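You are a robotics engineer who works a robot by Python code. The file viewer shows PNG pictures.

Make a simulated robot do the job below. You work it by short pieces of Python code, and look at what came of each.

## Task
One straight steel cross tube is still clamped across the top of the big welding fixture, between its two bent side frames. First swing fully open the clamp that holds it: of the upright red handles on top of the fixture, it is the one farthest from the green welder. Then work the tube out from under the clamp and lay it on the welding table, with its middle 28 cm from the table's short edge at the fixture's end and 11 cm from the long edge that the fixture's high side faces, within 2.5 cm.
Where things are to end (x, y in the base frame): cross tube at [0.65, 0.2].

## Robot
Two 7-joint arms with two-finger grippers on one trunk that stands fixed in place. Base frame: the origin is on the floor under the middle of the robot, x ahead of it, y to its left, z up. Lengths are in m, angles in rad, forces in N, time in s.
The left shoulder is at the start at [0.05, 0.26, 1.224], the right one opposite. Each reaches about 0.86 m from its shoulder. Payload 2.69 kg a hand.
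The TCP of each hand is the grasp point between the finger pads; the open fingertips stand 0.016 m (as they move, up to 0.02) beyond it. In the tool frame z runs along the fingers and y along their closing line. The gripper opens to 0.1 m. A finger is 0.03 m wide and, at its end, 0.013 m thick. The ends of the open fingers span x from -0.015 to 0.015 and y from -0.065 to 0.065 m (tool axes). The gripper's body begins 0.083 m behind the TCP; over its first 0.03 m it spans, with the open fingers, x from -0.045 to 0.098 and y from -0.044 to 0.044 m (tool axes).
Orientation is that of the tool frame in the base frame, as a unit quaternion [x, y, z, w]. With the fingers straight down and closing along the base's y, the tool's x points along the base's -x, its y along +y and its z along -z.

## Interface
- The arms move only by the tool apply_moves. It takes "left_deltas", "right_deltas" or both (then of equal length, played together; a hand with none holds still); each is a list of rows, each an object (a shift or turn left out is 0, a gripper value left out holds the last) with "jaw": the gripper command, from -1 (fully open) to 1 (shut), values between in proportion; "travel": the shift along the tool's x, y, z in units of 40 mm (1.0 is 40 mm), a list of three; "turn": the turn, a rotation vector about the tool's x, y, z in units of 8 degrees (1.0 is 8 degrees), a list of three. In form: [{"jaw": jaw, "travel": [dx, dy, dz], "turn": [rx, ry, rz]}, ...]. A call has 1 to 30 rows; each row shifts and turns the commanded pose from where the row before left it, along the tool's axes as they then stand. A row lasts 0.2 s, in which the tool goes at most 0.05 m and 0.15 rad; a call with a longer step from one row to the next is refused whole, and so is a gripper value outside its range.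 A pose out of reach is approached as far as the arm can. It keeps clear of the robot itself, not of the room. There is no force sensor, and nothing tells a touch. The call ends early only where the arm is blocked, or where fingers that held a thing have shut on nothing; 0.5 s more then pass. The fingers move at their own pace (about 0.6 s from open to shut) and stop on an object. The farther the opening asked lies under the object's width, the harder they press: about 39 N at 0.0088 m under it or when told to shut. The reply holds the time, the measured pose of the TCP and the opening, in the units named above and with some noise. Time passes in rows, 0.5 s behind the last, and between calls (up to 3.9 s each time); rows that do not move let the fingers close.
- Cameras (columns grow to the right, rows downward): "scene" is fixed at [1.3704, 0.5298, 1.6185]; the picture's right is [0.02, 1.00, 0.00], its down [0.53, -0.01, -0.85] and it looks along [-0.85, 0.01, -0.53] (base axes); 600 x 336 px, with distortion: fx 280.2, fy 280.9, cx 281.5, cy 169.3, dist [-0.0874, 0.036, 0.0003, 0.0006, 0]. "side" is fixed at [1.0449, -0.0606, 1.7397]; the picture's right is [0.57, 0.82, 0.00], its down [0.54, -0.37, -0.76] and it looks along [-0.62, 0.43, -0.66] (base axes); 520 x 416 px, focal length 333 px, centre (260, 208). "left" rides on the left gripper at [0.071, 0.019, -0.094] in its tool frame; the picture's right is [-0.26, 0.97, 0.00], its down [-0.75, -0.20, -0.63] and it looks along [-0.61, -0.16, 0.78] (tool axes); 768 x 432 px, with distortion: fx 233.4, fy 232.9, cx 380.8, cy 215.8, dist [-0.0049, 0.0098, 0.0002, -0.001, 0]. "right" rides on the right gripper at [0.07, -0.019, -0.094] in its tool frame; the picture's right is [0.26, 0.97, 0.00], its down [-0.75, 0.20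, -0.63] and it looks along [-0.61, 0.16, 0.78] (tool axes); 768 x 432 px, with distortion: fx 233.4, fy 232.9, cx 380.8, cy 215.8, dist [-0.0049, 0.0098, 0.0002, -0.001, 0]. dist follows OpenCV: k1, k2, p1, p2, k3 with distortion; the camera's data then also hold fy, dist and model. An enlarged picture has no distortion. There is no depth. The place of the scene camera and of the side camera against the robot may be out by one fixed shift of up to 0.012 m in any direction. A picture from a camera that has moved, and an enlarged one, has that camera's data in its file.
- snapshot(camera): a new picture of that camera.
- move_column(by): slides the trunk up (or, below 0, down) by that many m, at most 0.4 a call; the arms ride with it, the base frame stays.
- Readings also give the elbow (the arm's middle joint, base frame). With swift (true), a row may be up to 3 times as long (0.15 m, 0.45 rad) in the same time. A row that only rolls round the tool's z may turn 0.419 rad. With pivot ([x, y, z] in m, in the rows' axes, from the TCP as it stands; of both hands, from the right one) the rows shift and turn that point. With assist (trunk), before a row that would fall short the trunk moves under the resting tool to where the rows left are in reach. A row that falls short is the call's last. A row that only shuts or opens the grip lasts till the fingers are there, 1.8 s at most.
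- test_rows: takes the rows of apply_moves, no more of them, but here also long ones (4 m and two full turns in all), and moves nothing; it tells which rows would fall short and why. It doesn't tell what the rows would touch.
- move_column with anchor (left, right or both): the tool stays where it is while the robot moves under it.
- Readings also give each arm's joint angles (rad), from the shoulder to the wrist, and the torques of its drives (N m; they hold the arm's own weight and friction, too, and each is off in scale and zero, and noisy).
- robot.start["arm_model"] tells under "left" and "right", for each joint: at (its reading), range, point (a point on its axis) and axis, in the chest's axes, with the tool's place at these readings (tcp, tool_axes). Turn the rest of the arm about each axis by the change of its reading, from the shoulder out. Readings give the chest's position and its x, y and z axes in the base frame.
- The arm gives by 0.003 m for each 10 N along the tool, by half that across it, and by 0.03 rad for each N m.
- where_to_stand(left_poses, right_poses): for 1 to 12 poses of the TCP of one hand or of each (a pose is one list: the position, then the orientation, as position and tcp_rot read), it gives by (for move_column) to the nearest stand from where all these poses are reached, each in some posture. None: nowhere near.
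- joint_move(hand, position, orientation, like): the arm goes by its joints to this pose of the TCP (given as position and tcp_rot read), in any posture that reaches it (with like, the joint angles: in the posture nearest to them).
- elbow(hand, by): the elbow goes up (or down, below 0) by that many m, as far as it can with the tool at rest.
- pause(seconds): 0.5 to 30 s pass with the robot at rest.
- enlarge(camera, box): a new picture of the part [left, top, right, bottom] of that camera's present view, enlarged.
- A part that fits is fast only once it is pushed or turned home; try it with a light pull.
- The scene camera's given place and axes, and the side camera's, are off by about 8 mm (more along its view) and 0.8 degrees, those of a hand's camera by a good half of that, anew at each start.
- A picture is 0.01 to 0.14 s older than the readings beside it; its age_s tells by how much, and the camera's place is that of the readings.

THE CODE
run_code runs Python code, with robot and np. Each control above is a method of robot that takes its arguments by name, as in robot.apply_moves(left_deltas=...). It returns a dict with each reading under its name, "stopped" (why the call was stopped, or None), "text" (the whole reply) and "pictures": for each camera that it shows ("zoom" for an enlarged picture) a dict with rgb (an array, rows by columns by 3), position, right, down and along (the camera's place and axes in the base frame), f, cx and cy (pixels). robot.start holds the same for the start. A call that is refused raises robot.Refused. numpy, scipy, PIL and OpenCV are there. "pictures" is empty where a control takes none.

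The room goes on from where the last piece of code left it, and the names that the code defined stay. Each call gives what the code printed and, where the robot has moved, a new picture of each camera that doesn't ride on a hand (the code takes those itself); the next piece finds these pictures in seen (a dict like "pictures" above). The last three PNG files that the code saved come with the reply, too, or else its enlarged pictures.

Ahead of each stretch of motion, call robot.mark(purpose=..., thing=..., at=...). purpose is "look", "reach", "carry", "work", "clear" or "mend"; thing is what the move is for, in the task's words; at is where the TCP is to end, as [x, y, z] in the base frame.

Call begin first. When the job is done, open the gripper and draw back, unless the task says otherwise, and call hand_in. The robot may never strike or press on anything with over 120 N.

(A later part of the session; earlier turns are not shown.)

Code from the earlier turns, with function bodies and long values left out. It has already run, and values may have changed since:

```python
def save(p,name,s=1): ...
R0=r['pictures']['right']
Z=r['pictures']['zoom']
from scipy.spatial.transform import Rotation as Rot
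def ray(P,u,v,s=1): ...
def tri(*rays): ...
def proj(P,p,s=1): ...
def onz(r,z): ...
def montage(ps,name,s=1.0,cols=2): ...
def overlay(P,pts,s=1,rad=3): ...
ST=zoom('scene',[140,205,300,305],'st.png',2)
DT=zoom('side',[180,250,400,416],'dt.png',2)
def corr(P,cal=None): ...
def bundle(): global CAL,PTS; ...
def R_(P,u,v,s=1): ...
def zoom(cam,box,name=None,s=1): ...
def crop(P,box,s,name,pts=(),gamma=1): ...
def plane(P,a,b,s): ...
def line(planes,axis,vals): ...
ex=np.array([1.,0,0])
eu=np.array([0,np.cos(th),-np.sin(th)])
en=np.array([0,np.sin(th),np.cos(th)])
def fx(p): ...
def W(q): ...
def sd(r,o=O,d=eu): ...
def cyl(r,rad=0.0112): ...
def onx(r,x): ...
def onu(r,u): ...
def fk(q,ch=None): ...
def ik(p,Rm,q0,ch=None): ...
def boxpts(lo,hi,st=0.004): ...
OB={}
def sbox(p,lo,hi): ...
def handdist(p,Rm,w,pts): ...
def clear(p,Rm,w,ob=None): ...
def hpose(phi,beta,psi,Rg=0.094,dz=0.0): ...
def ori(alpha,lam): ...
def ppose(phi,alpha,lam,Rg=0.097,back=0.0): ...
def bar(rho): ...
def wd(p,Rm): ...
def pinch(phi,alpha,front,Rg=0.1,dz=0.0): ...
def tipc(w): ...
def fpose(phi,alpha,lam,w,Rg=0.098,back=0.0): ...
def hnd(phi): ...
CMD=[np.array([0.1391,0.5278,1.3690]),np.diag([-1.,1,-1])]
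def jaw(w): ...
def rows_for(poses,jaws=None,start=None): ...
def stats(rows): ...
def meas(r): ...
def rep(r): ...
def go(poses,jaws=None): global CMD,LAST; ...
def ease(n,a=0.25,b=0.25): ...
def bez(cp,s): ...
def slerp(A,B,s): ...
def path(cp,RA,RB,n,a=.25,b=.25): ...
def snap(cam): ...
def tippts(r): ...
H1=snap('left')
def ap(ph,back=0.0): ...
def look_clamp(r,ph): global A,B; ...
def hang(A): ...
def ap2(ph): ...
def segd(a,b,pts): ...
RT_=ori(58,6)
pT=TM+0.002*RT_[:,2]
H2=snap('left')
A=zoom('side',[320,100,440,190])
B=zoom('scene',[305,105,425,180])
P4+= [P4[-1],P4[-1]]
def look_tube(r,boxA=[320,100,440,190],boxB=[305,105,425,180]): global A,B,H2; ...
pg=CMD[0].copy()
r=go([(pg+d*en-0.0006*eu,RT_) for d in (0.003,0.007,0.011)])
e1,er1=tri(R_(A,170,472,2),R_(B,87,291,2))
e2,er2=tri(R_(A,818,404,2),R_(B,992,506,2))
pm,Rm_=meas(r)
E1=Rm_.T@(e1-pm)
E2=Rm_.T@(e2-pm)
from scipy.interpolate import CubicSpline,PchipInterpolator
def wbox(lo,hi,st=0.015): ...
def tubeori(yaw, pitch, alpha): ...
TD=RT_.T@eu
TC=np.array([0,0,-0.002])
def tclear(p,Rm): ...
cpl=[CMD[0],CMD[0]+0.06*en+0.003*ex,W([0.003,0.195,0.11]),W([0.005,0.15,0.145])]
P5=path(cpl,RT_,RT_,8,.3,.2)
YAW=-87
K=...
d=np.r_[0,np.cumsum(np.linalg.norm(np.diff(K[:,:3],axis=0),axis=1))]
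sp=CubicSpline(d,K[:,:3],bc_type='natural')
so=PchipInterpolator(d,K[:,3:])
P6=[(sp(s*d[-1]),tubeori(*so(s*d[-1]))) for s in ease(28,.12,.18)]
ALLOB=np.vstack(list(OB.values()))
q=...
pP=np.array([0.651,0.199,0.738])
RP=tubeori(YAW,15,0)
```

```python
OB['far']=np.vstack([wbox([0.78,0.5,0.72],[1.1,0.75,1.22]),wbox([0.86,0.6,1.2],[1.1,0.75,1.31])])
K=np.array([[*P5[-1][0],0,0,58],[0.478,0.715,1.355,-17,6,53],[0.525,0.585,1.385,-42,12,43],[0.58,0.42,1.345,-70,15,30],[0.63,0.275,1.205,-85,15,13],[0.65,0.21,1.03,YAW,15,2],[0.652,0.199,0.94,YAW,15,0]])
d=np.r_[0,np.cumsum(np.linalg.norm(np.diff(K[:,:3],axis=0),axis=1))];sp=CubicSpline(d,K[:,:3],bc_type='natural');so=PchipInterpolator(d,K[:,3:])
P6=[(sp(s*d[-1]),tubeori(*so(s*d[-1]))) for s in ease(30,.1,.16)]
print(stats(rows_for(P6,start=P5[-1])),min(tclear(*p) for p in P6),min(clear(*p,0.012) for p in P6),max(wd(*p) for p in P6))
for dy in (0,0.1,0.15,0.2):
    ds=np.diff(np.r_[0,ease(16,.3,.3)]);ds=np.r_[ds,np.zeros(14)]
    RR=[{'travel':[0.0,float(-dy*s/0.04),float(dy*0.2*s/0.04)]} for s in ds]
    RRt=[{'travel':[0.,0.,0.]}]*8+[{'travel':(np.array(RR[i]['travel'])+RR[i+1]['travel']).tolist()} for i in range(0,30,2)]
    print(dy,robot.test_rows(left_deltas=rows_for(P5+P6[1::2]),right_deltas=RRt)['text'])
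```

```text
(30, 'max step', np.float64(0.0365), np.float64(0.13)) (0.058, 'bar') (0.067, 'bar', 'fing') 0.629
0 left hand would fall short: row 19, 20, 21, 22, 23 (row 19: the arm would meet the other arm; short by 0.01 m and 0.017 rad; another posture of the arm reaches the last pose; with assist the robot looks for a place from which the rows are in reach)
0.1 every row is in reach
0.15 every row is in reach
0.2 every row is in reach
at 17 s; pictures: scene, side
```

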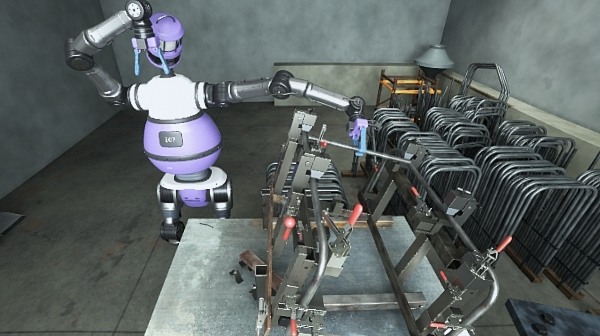

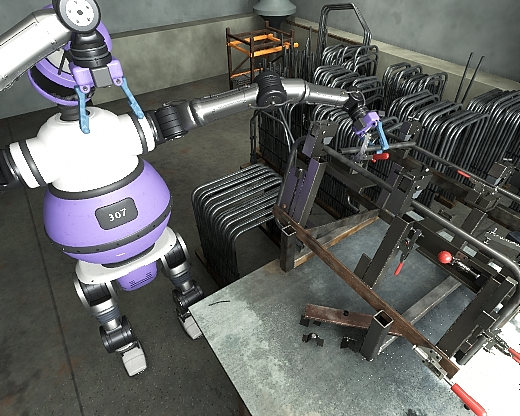

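```python
robot.mark(purpose='carry',thing='cross tube',at=[0.652,0.199,0.738])
Hg=H2
r=go(P5)
look_tube(r,[310,60,490,200],[295,70,445,180])
```

```text
t 19.4 stopped None pos [0.4479 0.8045 1.2757] err mm [-0.1  0.5  0.5] rot err [-0.001  0.002 -0.001] w 0.0119
  q [2.466, 0.756, 1.897, 0.78, 1.447, 1.37, 0.258] tau [9.38, -13.41, -0.6, -6.09, 1.4, 0.02, 0.09] elbow [0.1943, 0.4993, 1.3969] chest [0.0007, 0.0008, 1.224]
at 19 s; pictures: scene, side, a.png, b.png, c.png
```

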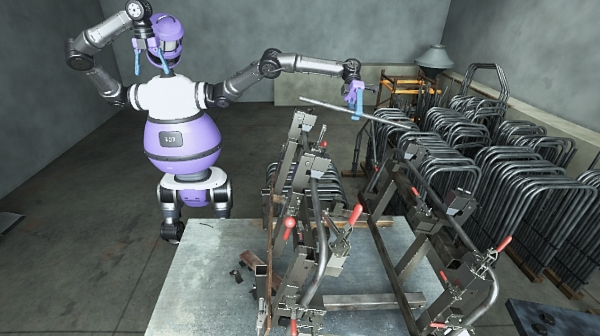

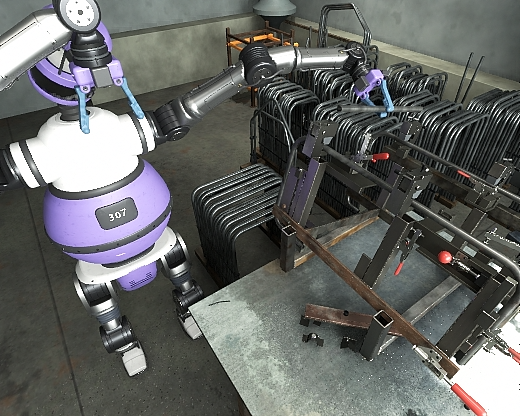

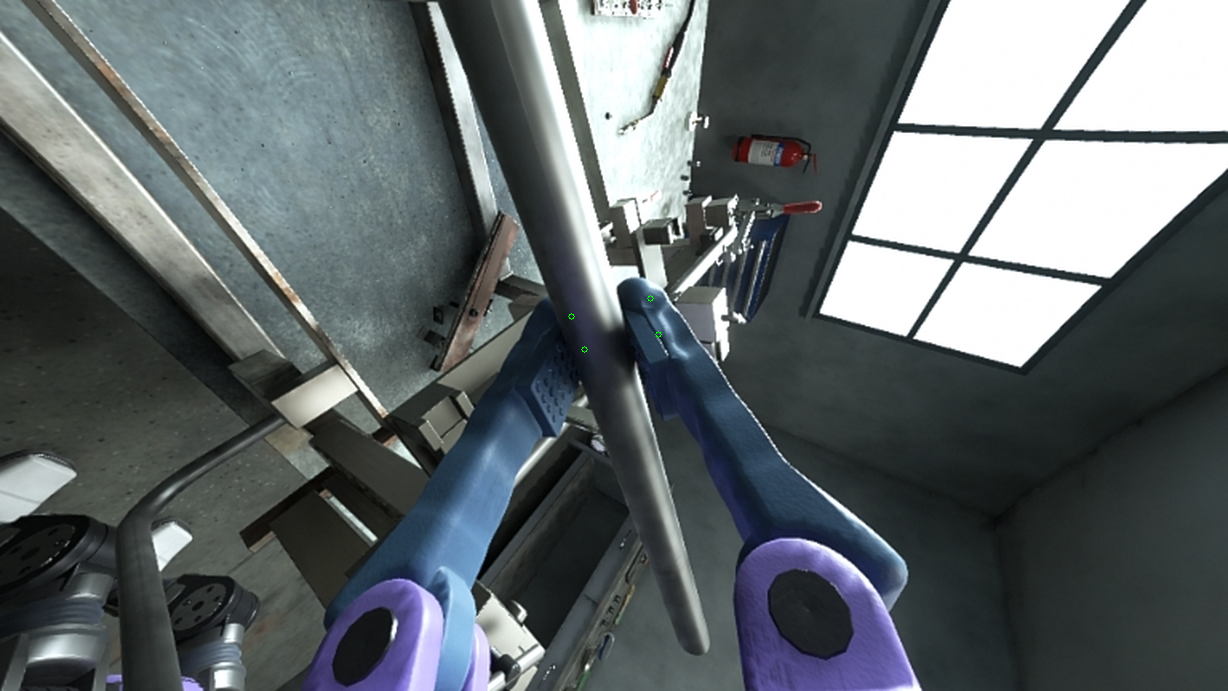

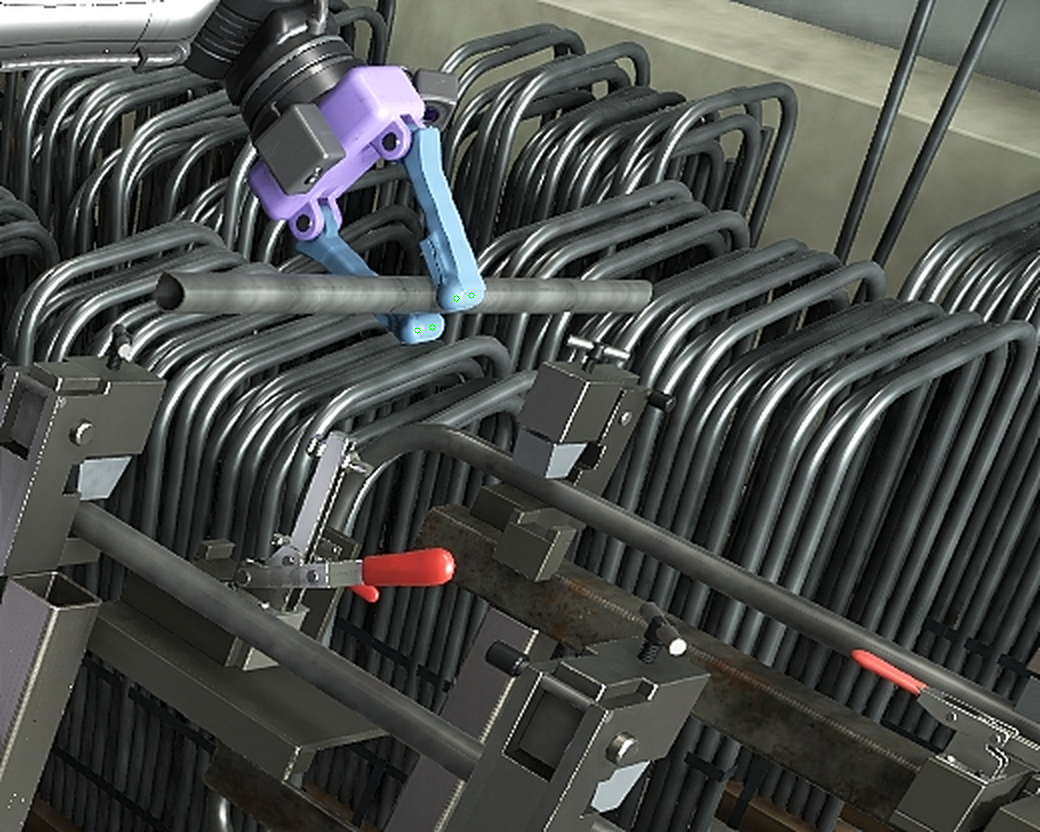

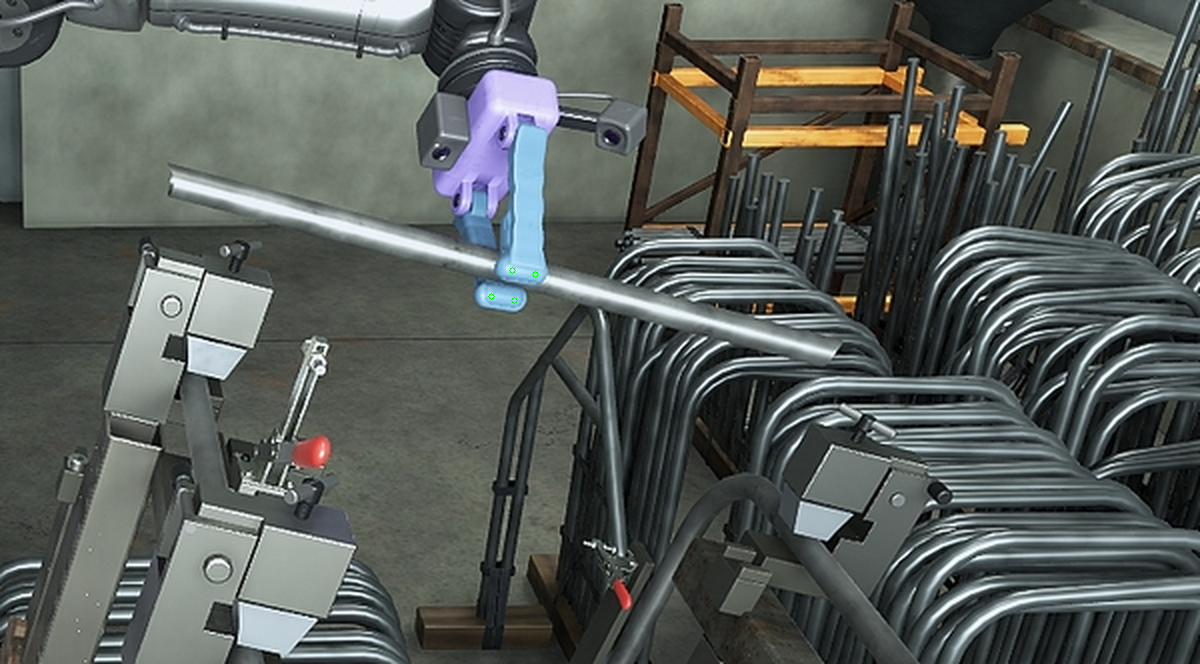

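```python
dy=0.15;ds=np.r_[np.diff(np.r_[0,ease(14,.3,.3)]),np.zeros(16)]
RR=[{'travel':[0.0,float(-dy*s/0.04),float(dy*0.2*s/0.04)]} for s in ds]
t=robot.test_rows(left_deltas=rows_for(P6),right_deltas=RR)['text'];print(t)
assert 'every row' in t
r=robot.apply_moves(left_deltas=rows_for(P6),right_deltas=RR);CMD=[P6[-1][0].copy(),P6[-1][1].copy()];LAST=r;rep(r);print(r['text'])
look_tube(r,[170,190,440,410],[120,150,330,336])
```

```text
every row is in reach
t 26.2 stopped None pos [0.6512 0.1992 0.9433] err mm [-0.8  0.2  3.3] rot err [-0.003  0.005 -0.002] w 0.0119
  q [1.848, -0.41, 2.553, 1.016, 0.833, 0.946, -0.222] tau [20.13, 2.22, -4.47, -3.87, -0.05, -0.17, 0.12] elbow [0.3522, 0.1402, 1.2921] chest [0.0006, 0.0003, 1.2239]
time_s: 26.2
left_position: [0.6512, 0.1992, 0.9433]
left_tcp_rot: [0.998, 0.027, 0.055, 0.0]
left_grip_width: 0.0119
left_joint angles: [1.848, -0.41, 2.553, 1.016, 0.833, 0.946, -0.222]
left_joint torques: [20.13, 2.22, -4.47, -3.87, -0.05, -0.17, 0.12]
left_elbow: [0.3522, 0.1402, 1.2921]
right_position: [0.3042, -0.1007, 1.3734]
right_tcp_rot: [0.001, 1.0, 0.001, 0.0]
right_grip_width: 0.0999
right_joint angles: [2.44, 0.471, -1.468, 1.682, -0.7, 1.909, -1.728]
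right_joint torques: [8.85, -0.42, 3.71, -4.11, 0.02, -0.04, 0.01]
right_elbow: [0.2426, -0.3899, 1.4562]
left joints allow a turn about the tool's z of: [2.793, -3.142]
right joints allow a turn about the tool's z of: [5.061, -1.396]
trunk travel left (down, up): [-0.282, 0.04]
chest position: [0.0006, 0.0003, 1.2239]
chest axes: [[1.0, 0.0, -0.0001], [0.0, 1.0, 0.0], [0.0001, 0.0, 1.0]]
at 26 s; pictures: scene, side, a.png, b.png, c.png
```

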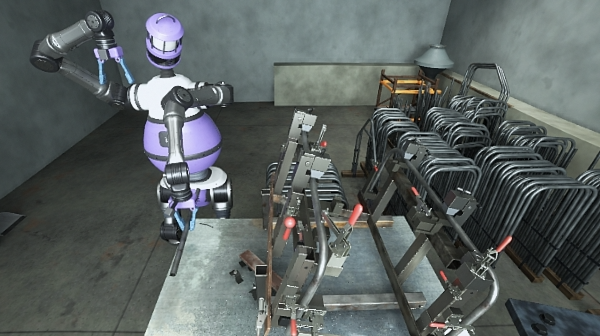

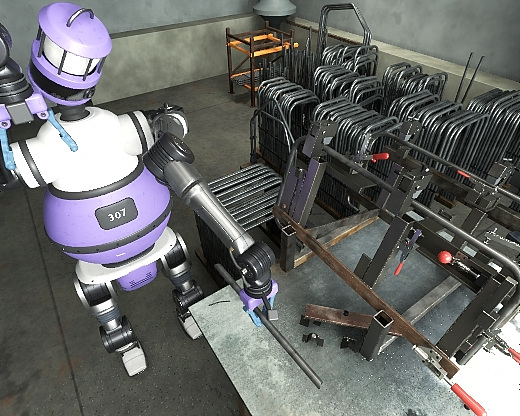

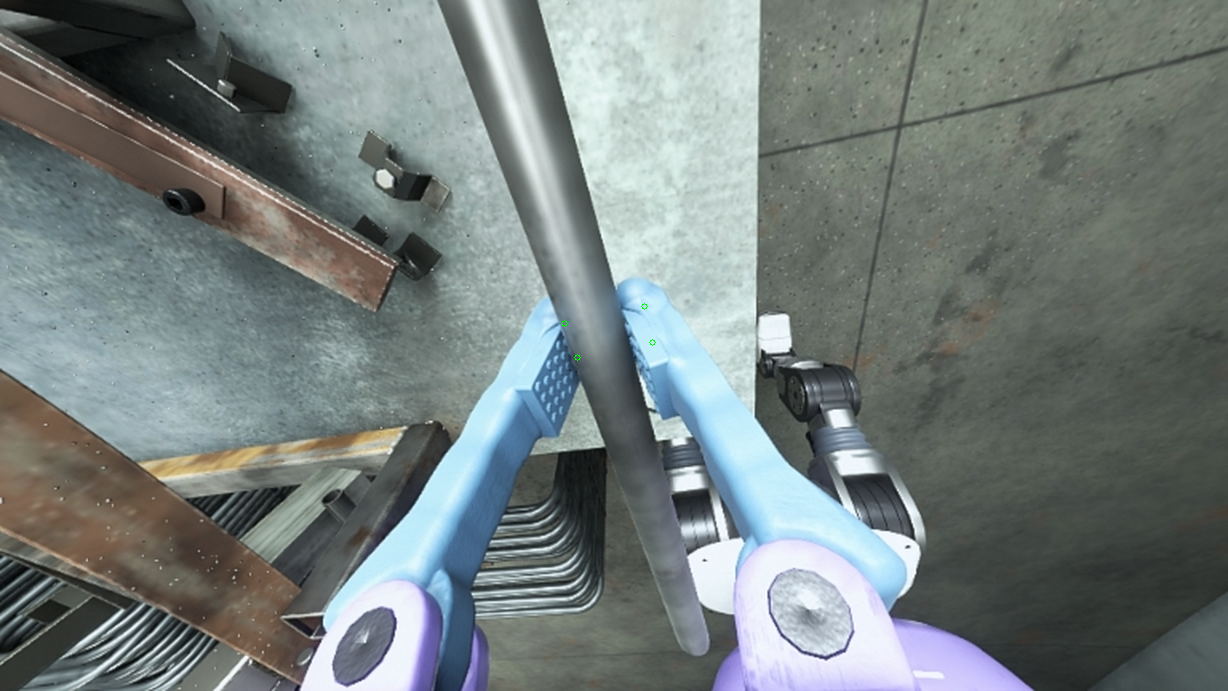

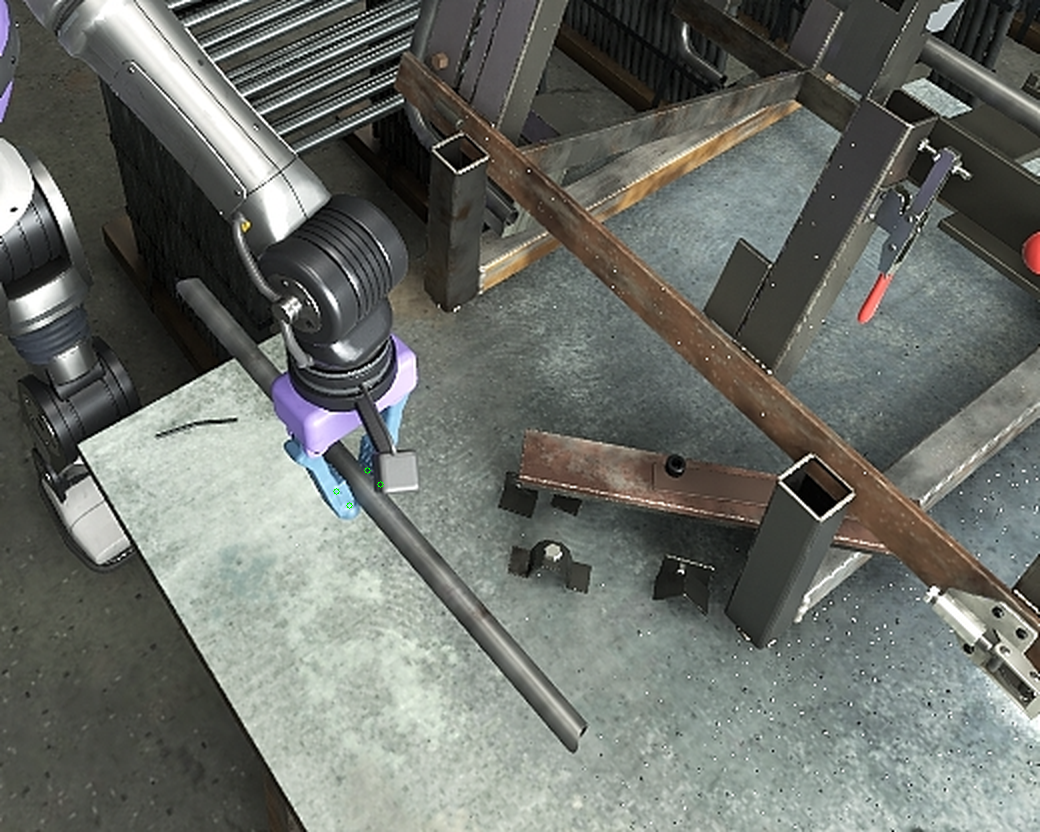

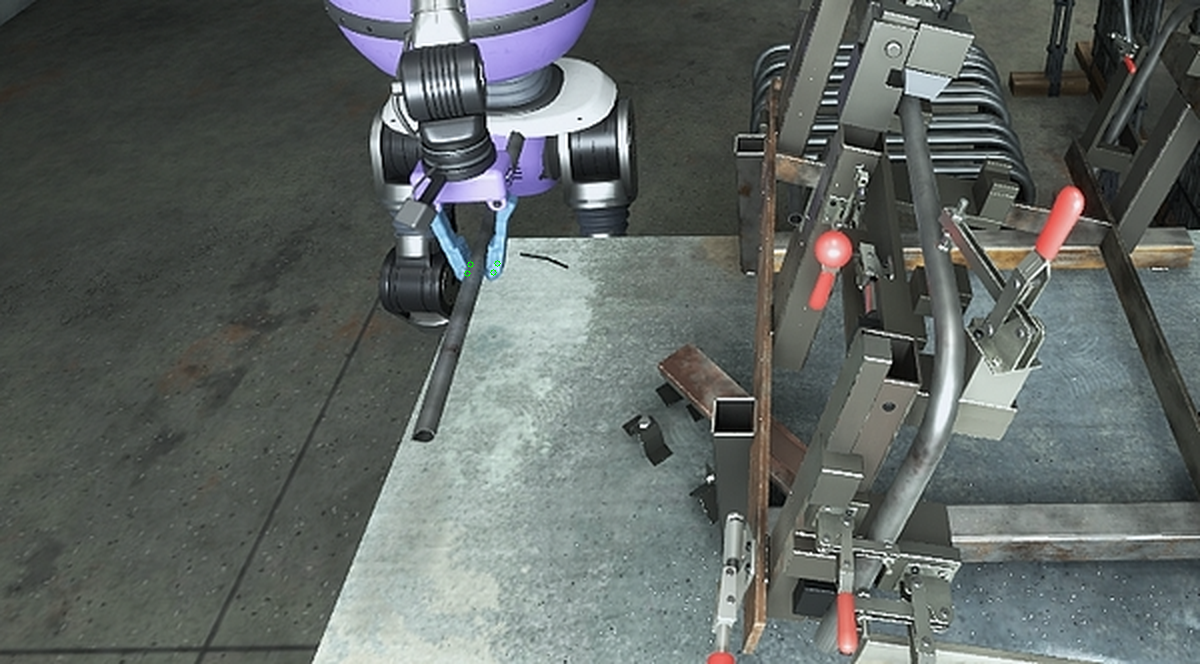

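```python
for P,s,pts in [(DT,2,[(38,320),(200,593),(340,828)]),(ST,2,[(410,91),(181,662),(880,86)]),(H2,1.6,[(761,5),(756,400),(535,455)])]:
    print([onz(R_(P,*p,s),0.72) for p in pts])
print('far end',tri(R_(A,577,737,2),R_(B,424,435,2)), meas(r)[0]+meas(r)[1]@E2)
print('nut',tri(R_(H2,384,179,1.6),R_(DT,631,452,2),R_(ST,710,428,2)),PTS['nut'])
r=robot.move_column(by=-0.10);print(r['text'])
CMD[0]=CMD[0]+[0,0,-0.10];LAST=r;rep(r)
look_tube(r,[170,250,380,416],[130,190,300,320])
```

```text
[array([0.3697, 0.0841, 0.72  ]), array([0.6072, 0.0844, 0.72  ]), array([0.7676, 0.0849, 0.72  ])]
[array([0.3698, 0.0847, 0.72  ]), array([0.8219, 0.0839, 0.72  ]), array([0.3704, 0.4398, 0.72  ])]
[array([0.7509, 0.0865, 0.72  ]), array([0.415 , 0.0871, 0.72  ]), array([0.37  , 0.3588, 0.72  ])]
far end (array([0.8631, 0.2099, 0.9453]), [0.0005, 0.0005]) [0.8643 0.209  0.9439]
nut (array([0.7045, 0.3568, 0.757 ]), [0.0015, 0.002, 0.0007]) [0.7024 0.3566 0.7538]
time_s: 27.9
left_position: [0.6516, 0.1987, 0.8421]
left_tcp_rot: [0.998, 0.027, 0.054, 0.0]
left_grip_width: 0.0119
left_joint angles: [1.85, -0.407, 2.555, 1.012, 0.827, 0.948, -0.218]
left_joint torques: [20.42, 2.07, -4.0, -3.89, 0.17, -0.33, 0.04]
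left_elbow: [0.3535, 0.141, 1.1933]
right_position: [0.3043, -0.1027, 1.2753]
right_tcp_rot: [0.0, 1.0, 0.001, 0.0]
right_grip_width: 0.0999
right_joint angles: [2.452, 0.473, -1.484, 1.679, -0.693, 1.904, -1.74]
right_joint torques: [8.31, 0.44, 3.38, -4.0, -0.04, -0.12, 0.07]
right_elbow: [0.2437, -0.3887, 1.3598]
trunk travel left (down, up): [-0.182, 0.14]
chest position: [-0.0012, 0.0001, 1.1233]
chest axes: [[1.0, 0.0, 0.0], [0.0, 1.0, -0.0001], [0.0, 0.0001, 1.0]]
t 27.9 stopped None pos [0.6516 0.1987 0.8421] err mm [-0.4 -0.3  2.1] rot err [-0.003  0.003 -0.002] w 0.0119
  q [1.85, -0.407, 2.555, 1.012, 0.827, 0.948, -0.218] tau [20.42, 2.07, -4.0, -3.89, 0.17, -0.33, 0.04] elbow [0.3535, 0.141, 1.1933] chest [-0.0012, 0.0001, 1.1233]
at 28 s; pictures: scene, side, a.png, b.png, c.png
```

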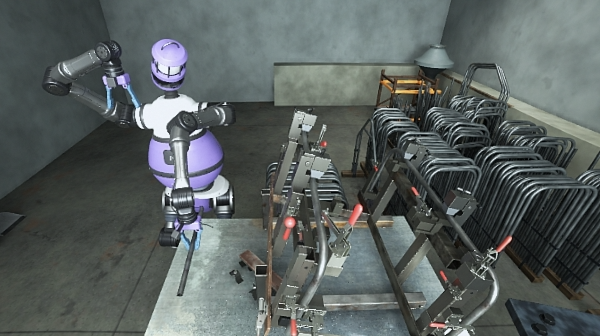

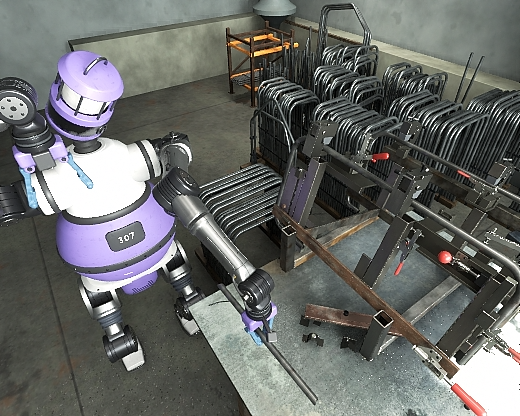

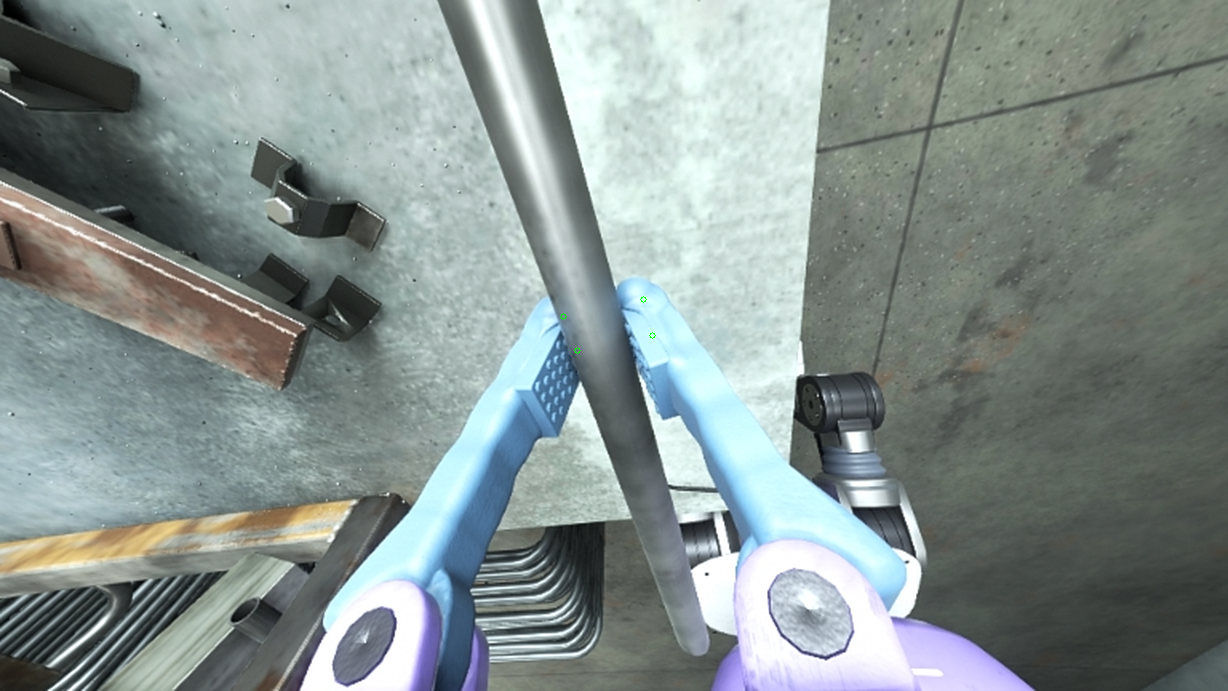

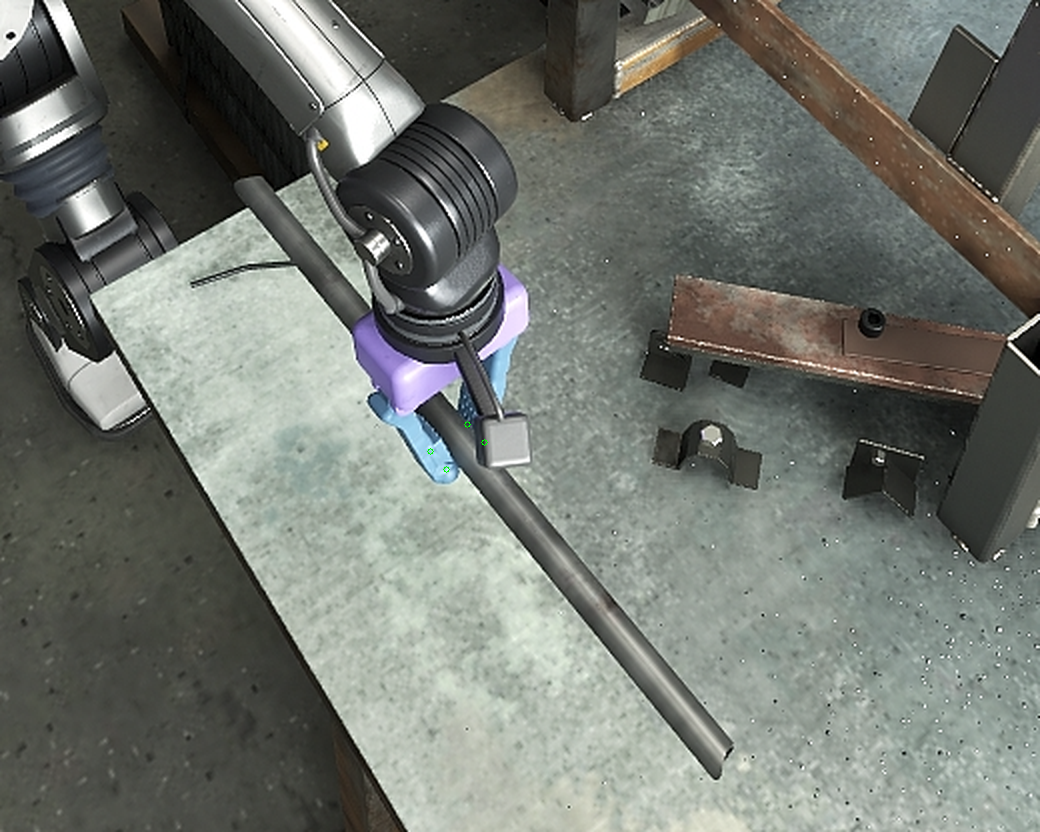

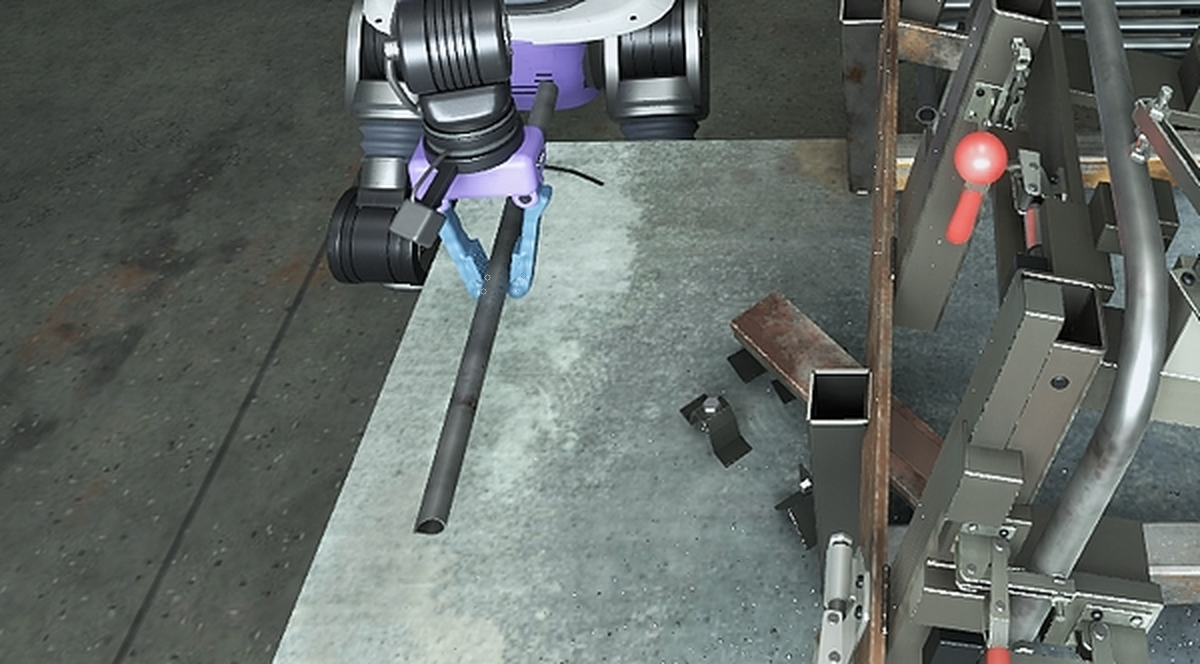

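```python
pP=np.array([0.653,0.1985,0.7385])
P7=path([CMD[0],pP],CMD[1],RP,9,.2,.7)
t=robot.test_rows(left_deltas=rows_for(P7))['text'];print(t,[round(p[0][2],4) for p in P7]);assert 'every row' in t
r=go(P7)
look_tube(r,[200,280,340,416],[160,200,260,325])
```

```text
every row is in reach [np.float64(0.8343), np.float64(0.8173), np.float64(0.7969), np.float64(0.779), np.float64(0.7644), np.float64(0.7531), np.float64(0.745), np.float64(0.7401), np.float64(0.7385)]
t 30.1 stopped None pos [0.6518 0.1986 0.739 ] err mm [-1.2  0.1  0.5] rot err [-0.003  0.003 -0.002] w 0.0119
  q [1.595, -0.375, 2.47, 0.845, 0.895, 0.862, -0.194] tau [20.67, 0.83, -3.68, -3.66, 0.01, -0.17, 0.12] elbow [0.361, 0.1503, 1.1155] chest [0.0003, 0.0003, 1.1233]
at 30 s; pictures: scene, side, a.png, b.png, c.png
```

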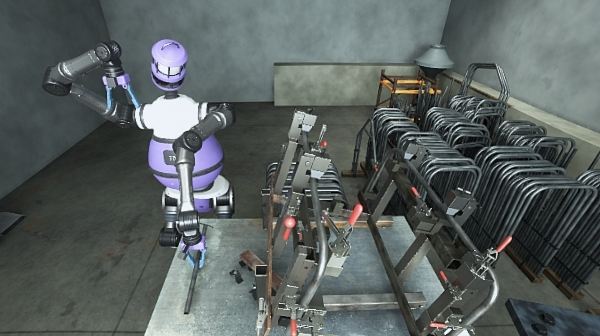

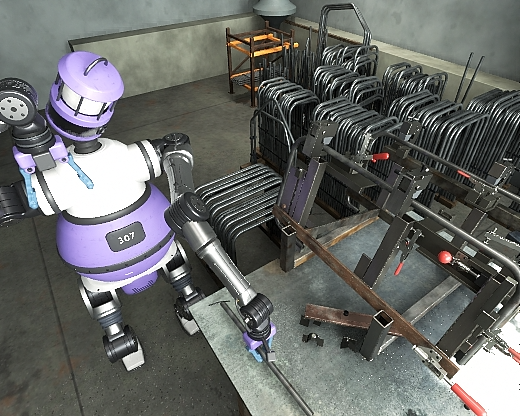

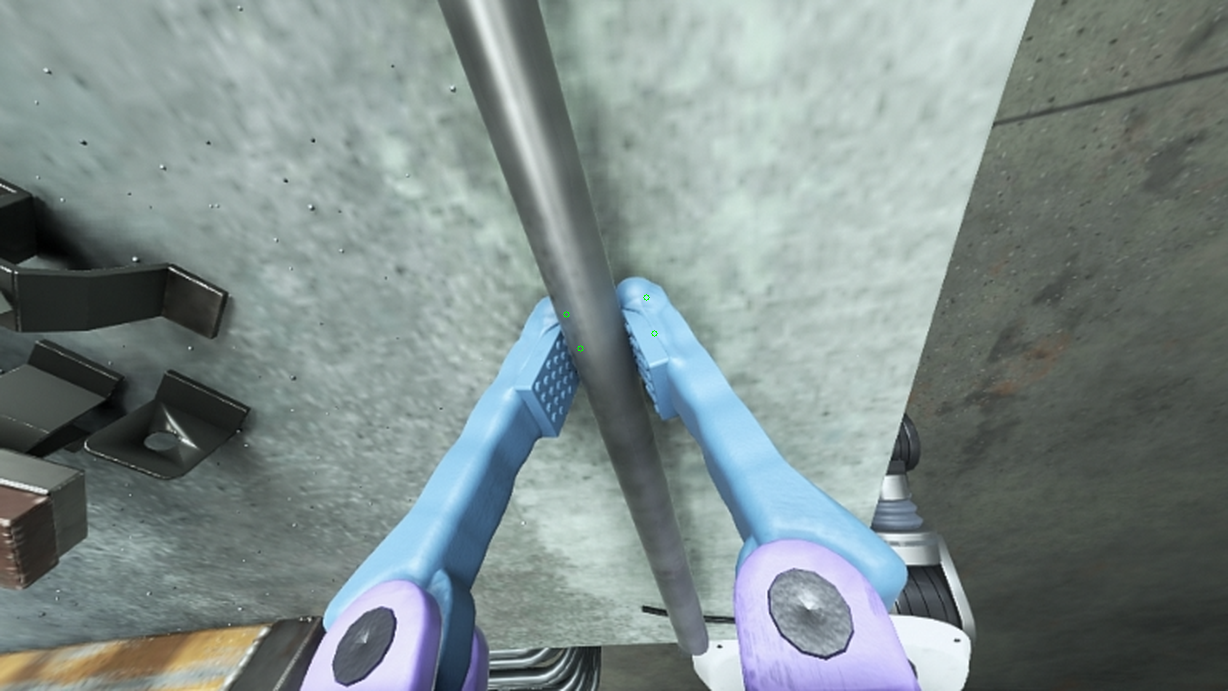

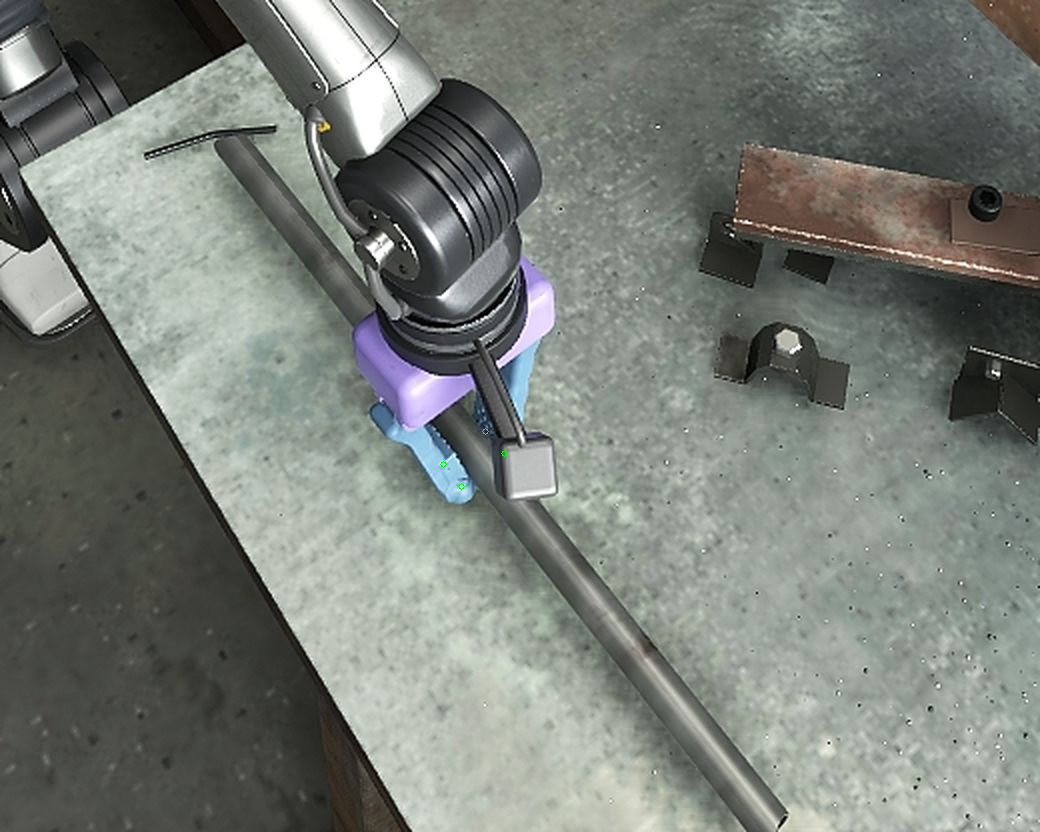

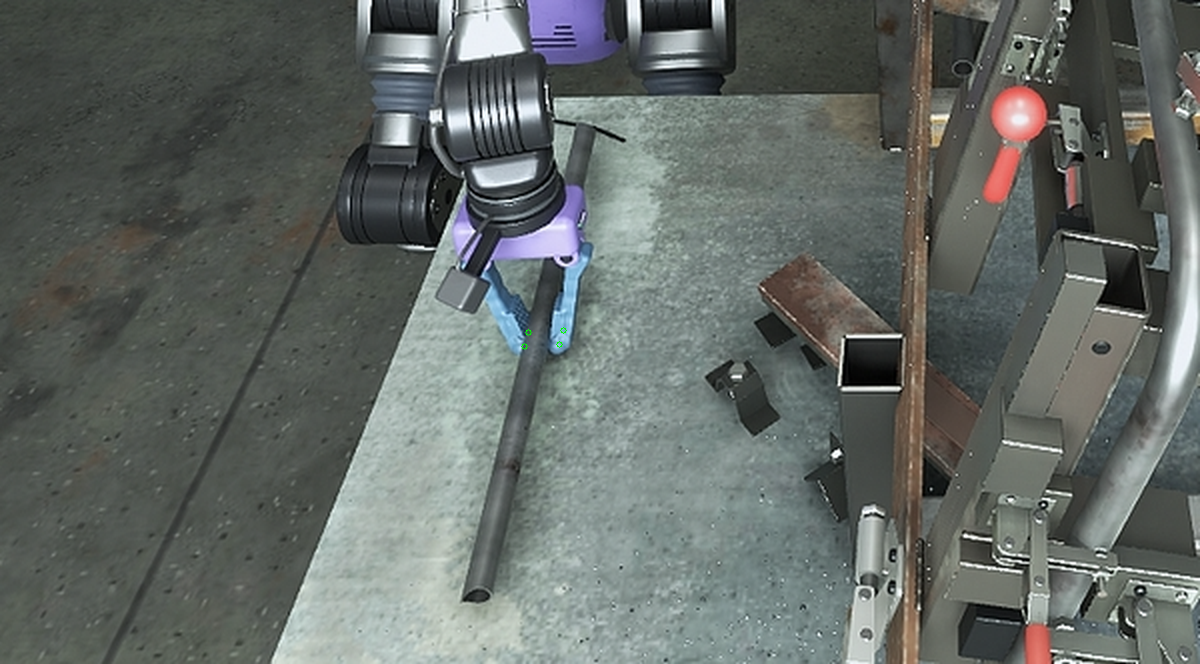

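```python
robot.mark(purpose='clear',thing='cross tube',at=[0.62,0.2,0.90])
r=go([CMD]*3,[jaw(w) for w in (0.0155,0.019,0.0225)])
look_tube(r,[200,280,340,416],[160,200,260,325])
```

```text
t 31.4 stopped None pos [0.652  0.1988 0.7394] err mm [-1.   0.3  0.9] rot err [-0.003  0.003 -0.002] w 0.0223
  q [1.593, -0.375, 2.47, 0.843, 0.895, 0.864, -0.194] tau [19.84, 0.81, -3.1, -2.96, 0.08, -0.24, 0.05] elbow [0.361, 0.1514, 1.1148] chest [0.0001, 0.0002, 1.1232]
at 31 s; pictures: scene, side, a.png, b.png, c.png
```

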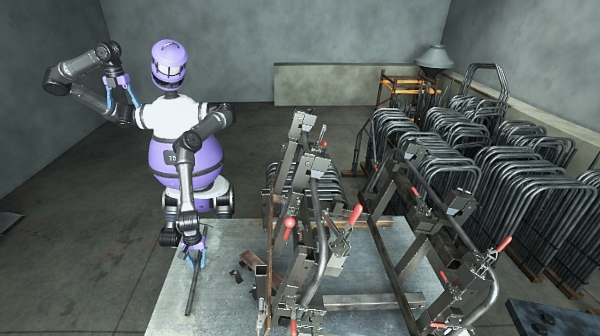

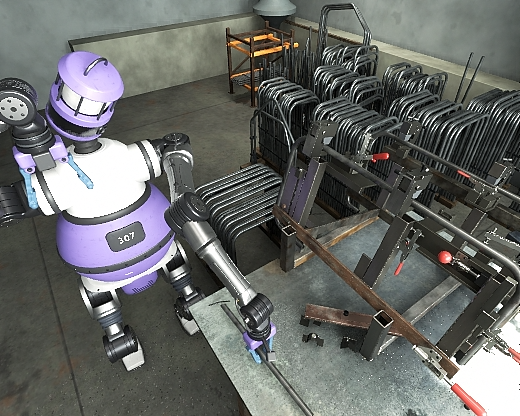

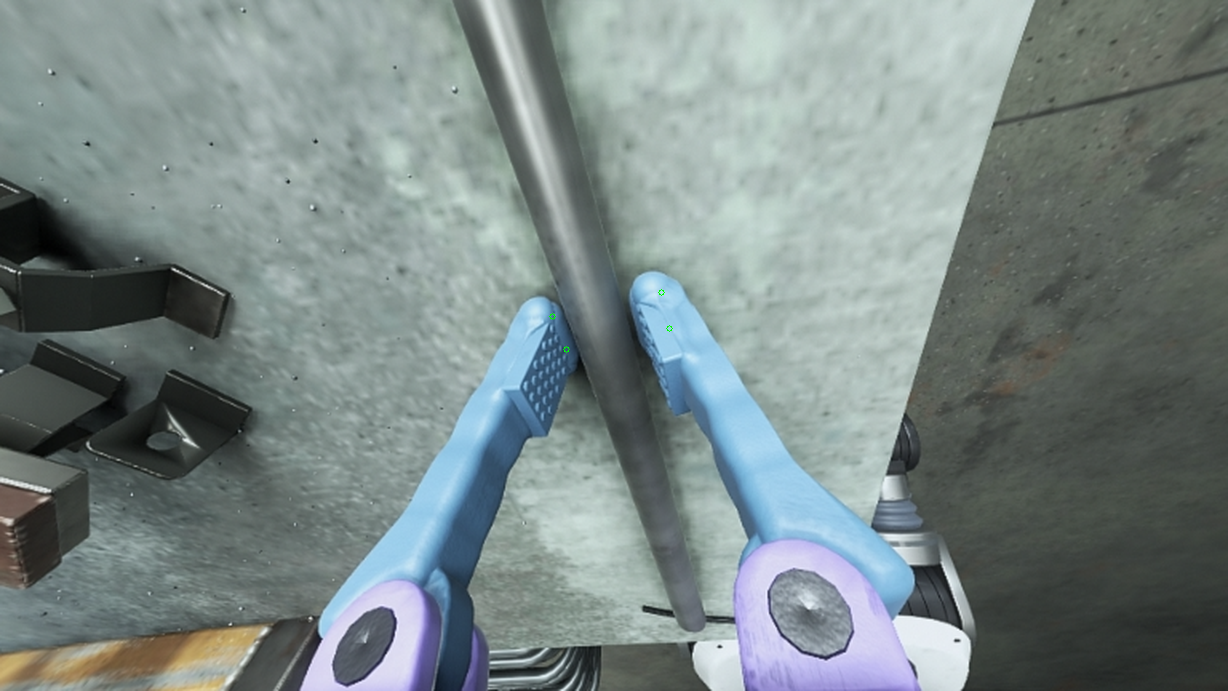

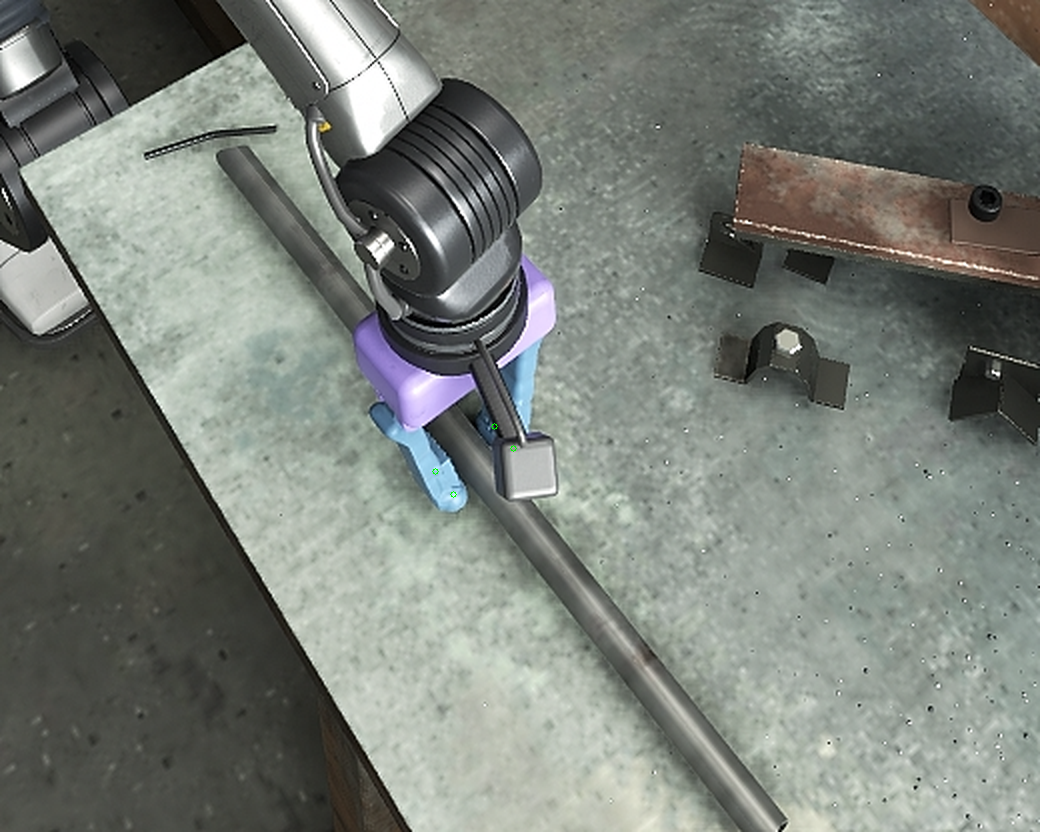

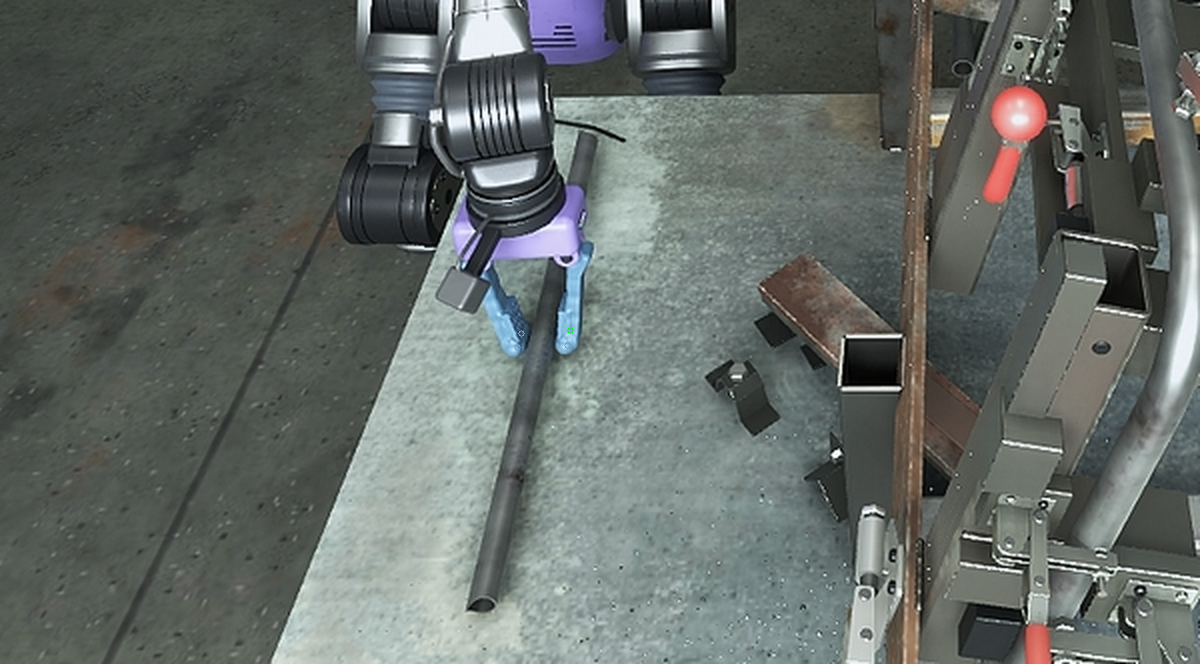

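```python
pc=CMD[0].copy()
P8=[(pc+[0,0,0.001],RP),(pc+[0,0,0.003],RP)]+path([pc+[0,0,0.003],pc+[0,0,0.09],[0.62,0.2,0.90]],RP,RP,8,.35,.35)
js=[jaw(w) for w in (0.035,0.05,0.065,0.08,0.09,0.1,0.1,0.1,0.1,0.1)]
t=robot.test_rows(left_deltas=rows_for(P8,js))['text'];print(t);assert 'every row' in t
r=go(P8,js)
look_tube(r,[180,270,360,416],[160,200,260,325])
```

```text
left hand would fall short: row 7, 8, 9 (row 7: joint 2, 3 at its end (1 is at the shoulder); short by 0.031 m and 0.0 rad; another posture of the arm reaches the last pose; with assist the robot looks for a place from which the rows are in reach)
Traceback (most recent call last):
  File "code36", line 5, in <module>
    t=robot.test_rows(left_deltas=rows_for(P8,js))['text'];print(t);assert 'every row' in t
                                                                           ^^^^^^^^^^^^^^^^
AssertionError
at 31 s; pictures: scene, side
```

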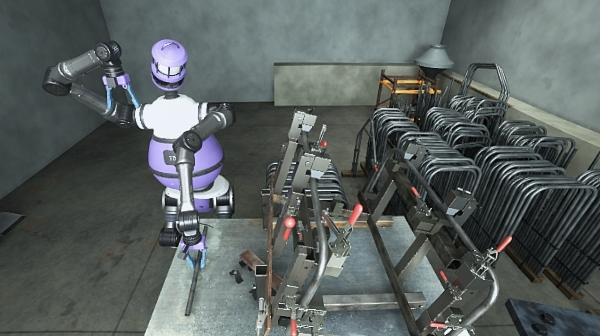

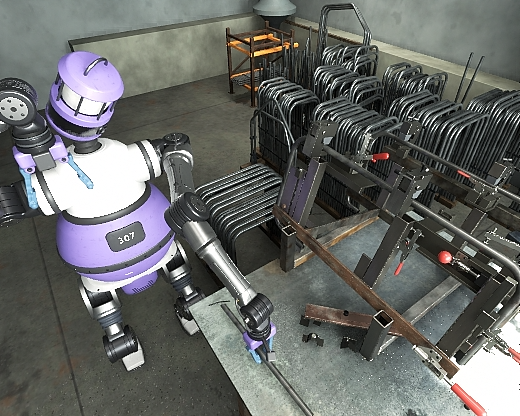

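```python
for end in ([0.653,0.2,0.90],[0.655,0.215,0.90],[0.66,0.23,0.90],[0.665,0.23,0.88]):
    P8=[(pc+[0,0,0.001],RP),(pc+[0,0,0.003],RP)]+path([pc+[0,0,0.003],pc+[0,0,0.08],end],RP,RP,8,.35,.35)
    t=robot.test_rows(left_deltas=rows_for(P8,js))['text'];print(end,t)
    if 'every row' in t: break
assert 'every row' in t
robot.mark(purpose='clear',thing='cross tube',at=end)
r=go(P8,js)
look_tube(r,[180,270,360,416],[160,200,260,325])
C=zoom('side',[310,105,420,190]);crop(C,[0,0,520,416],2,'a.png');print(hang(C))
```

```text
[0.653, 0.2, 0.9] every row is in reach
t 33.9 stopped None pos [0.6517 0.1998 0.902 ] err mm [-1.3 -0.2  2. ] rot err [-0.003 -0.001 -0.002] w 0.0997
  q [1.96, -0.414, 2.552, 1.037, 0.808, 1.044, -0.218] tau [18.9, 2.44, -4.03, -3.87, -0.01, -0.09, 0.11] elbow [0.3411, 0.1352, 1.225] chest [0.0, 0.0002, 1.1254]
(np.float64(61.2), np.float64(0.0902), np.int32(1820))
at 34 s; pictures: scene, side, b.png, c.png, a.png
```

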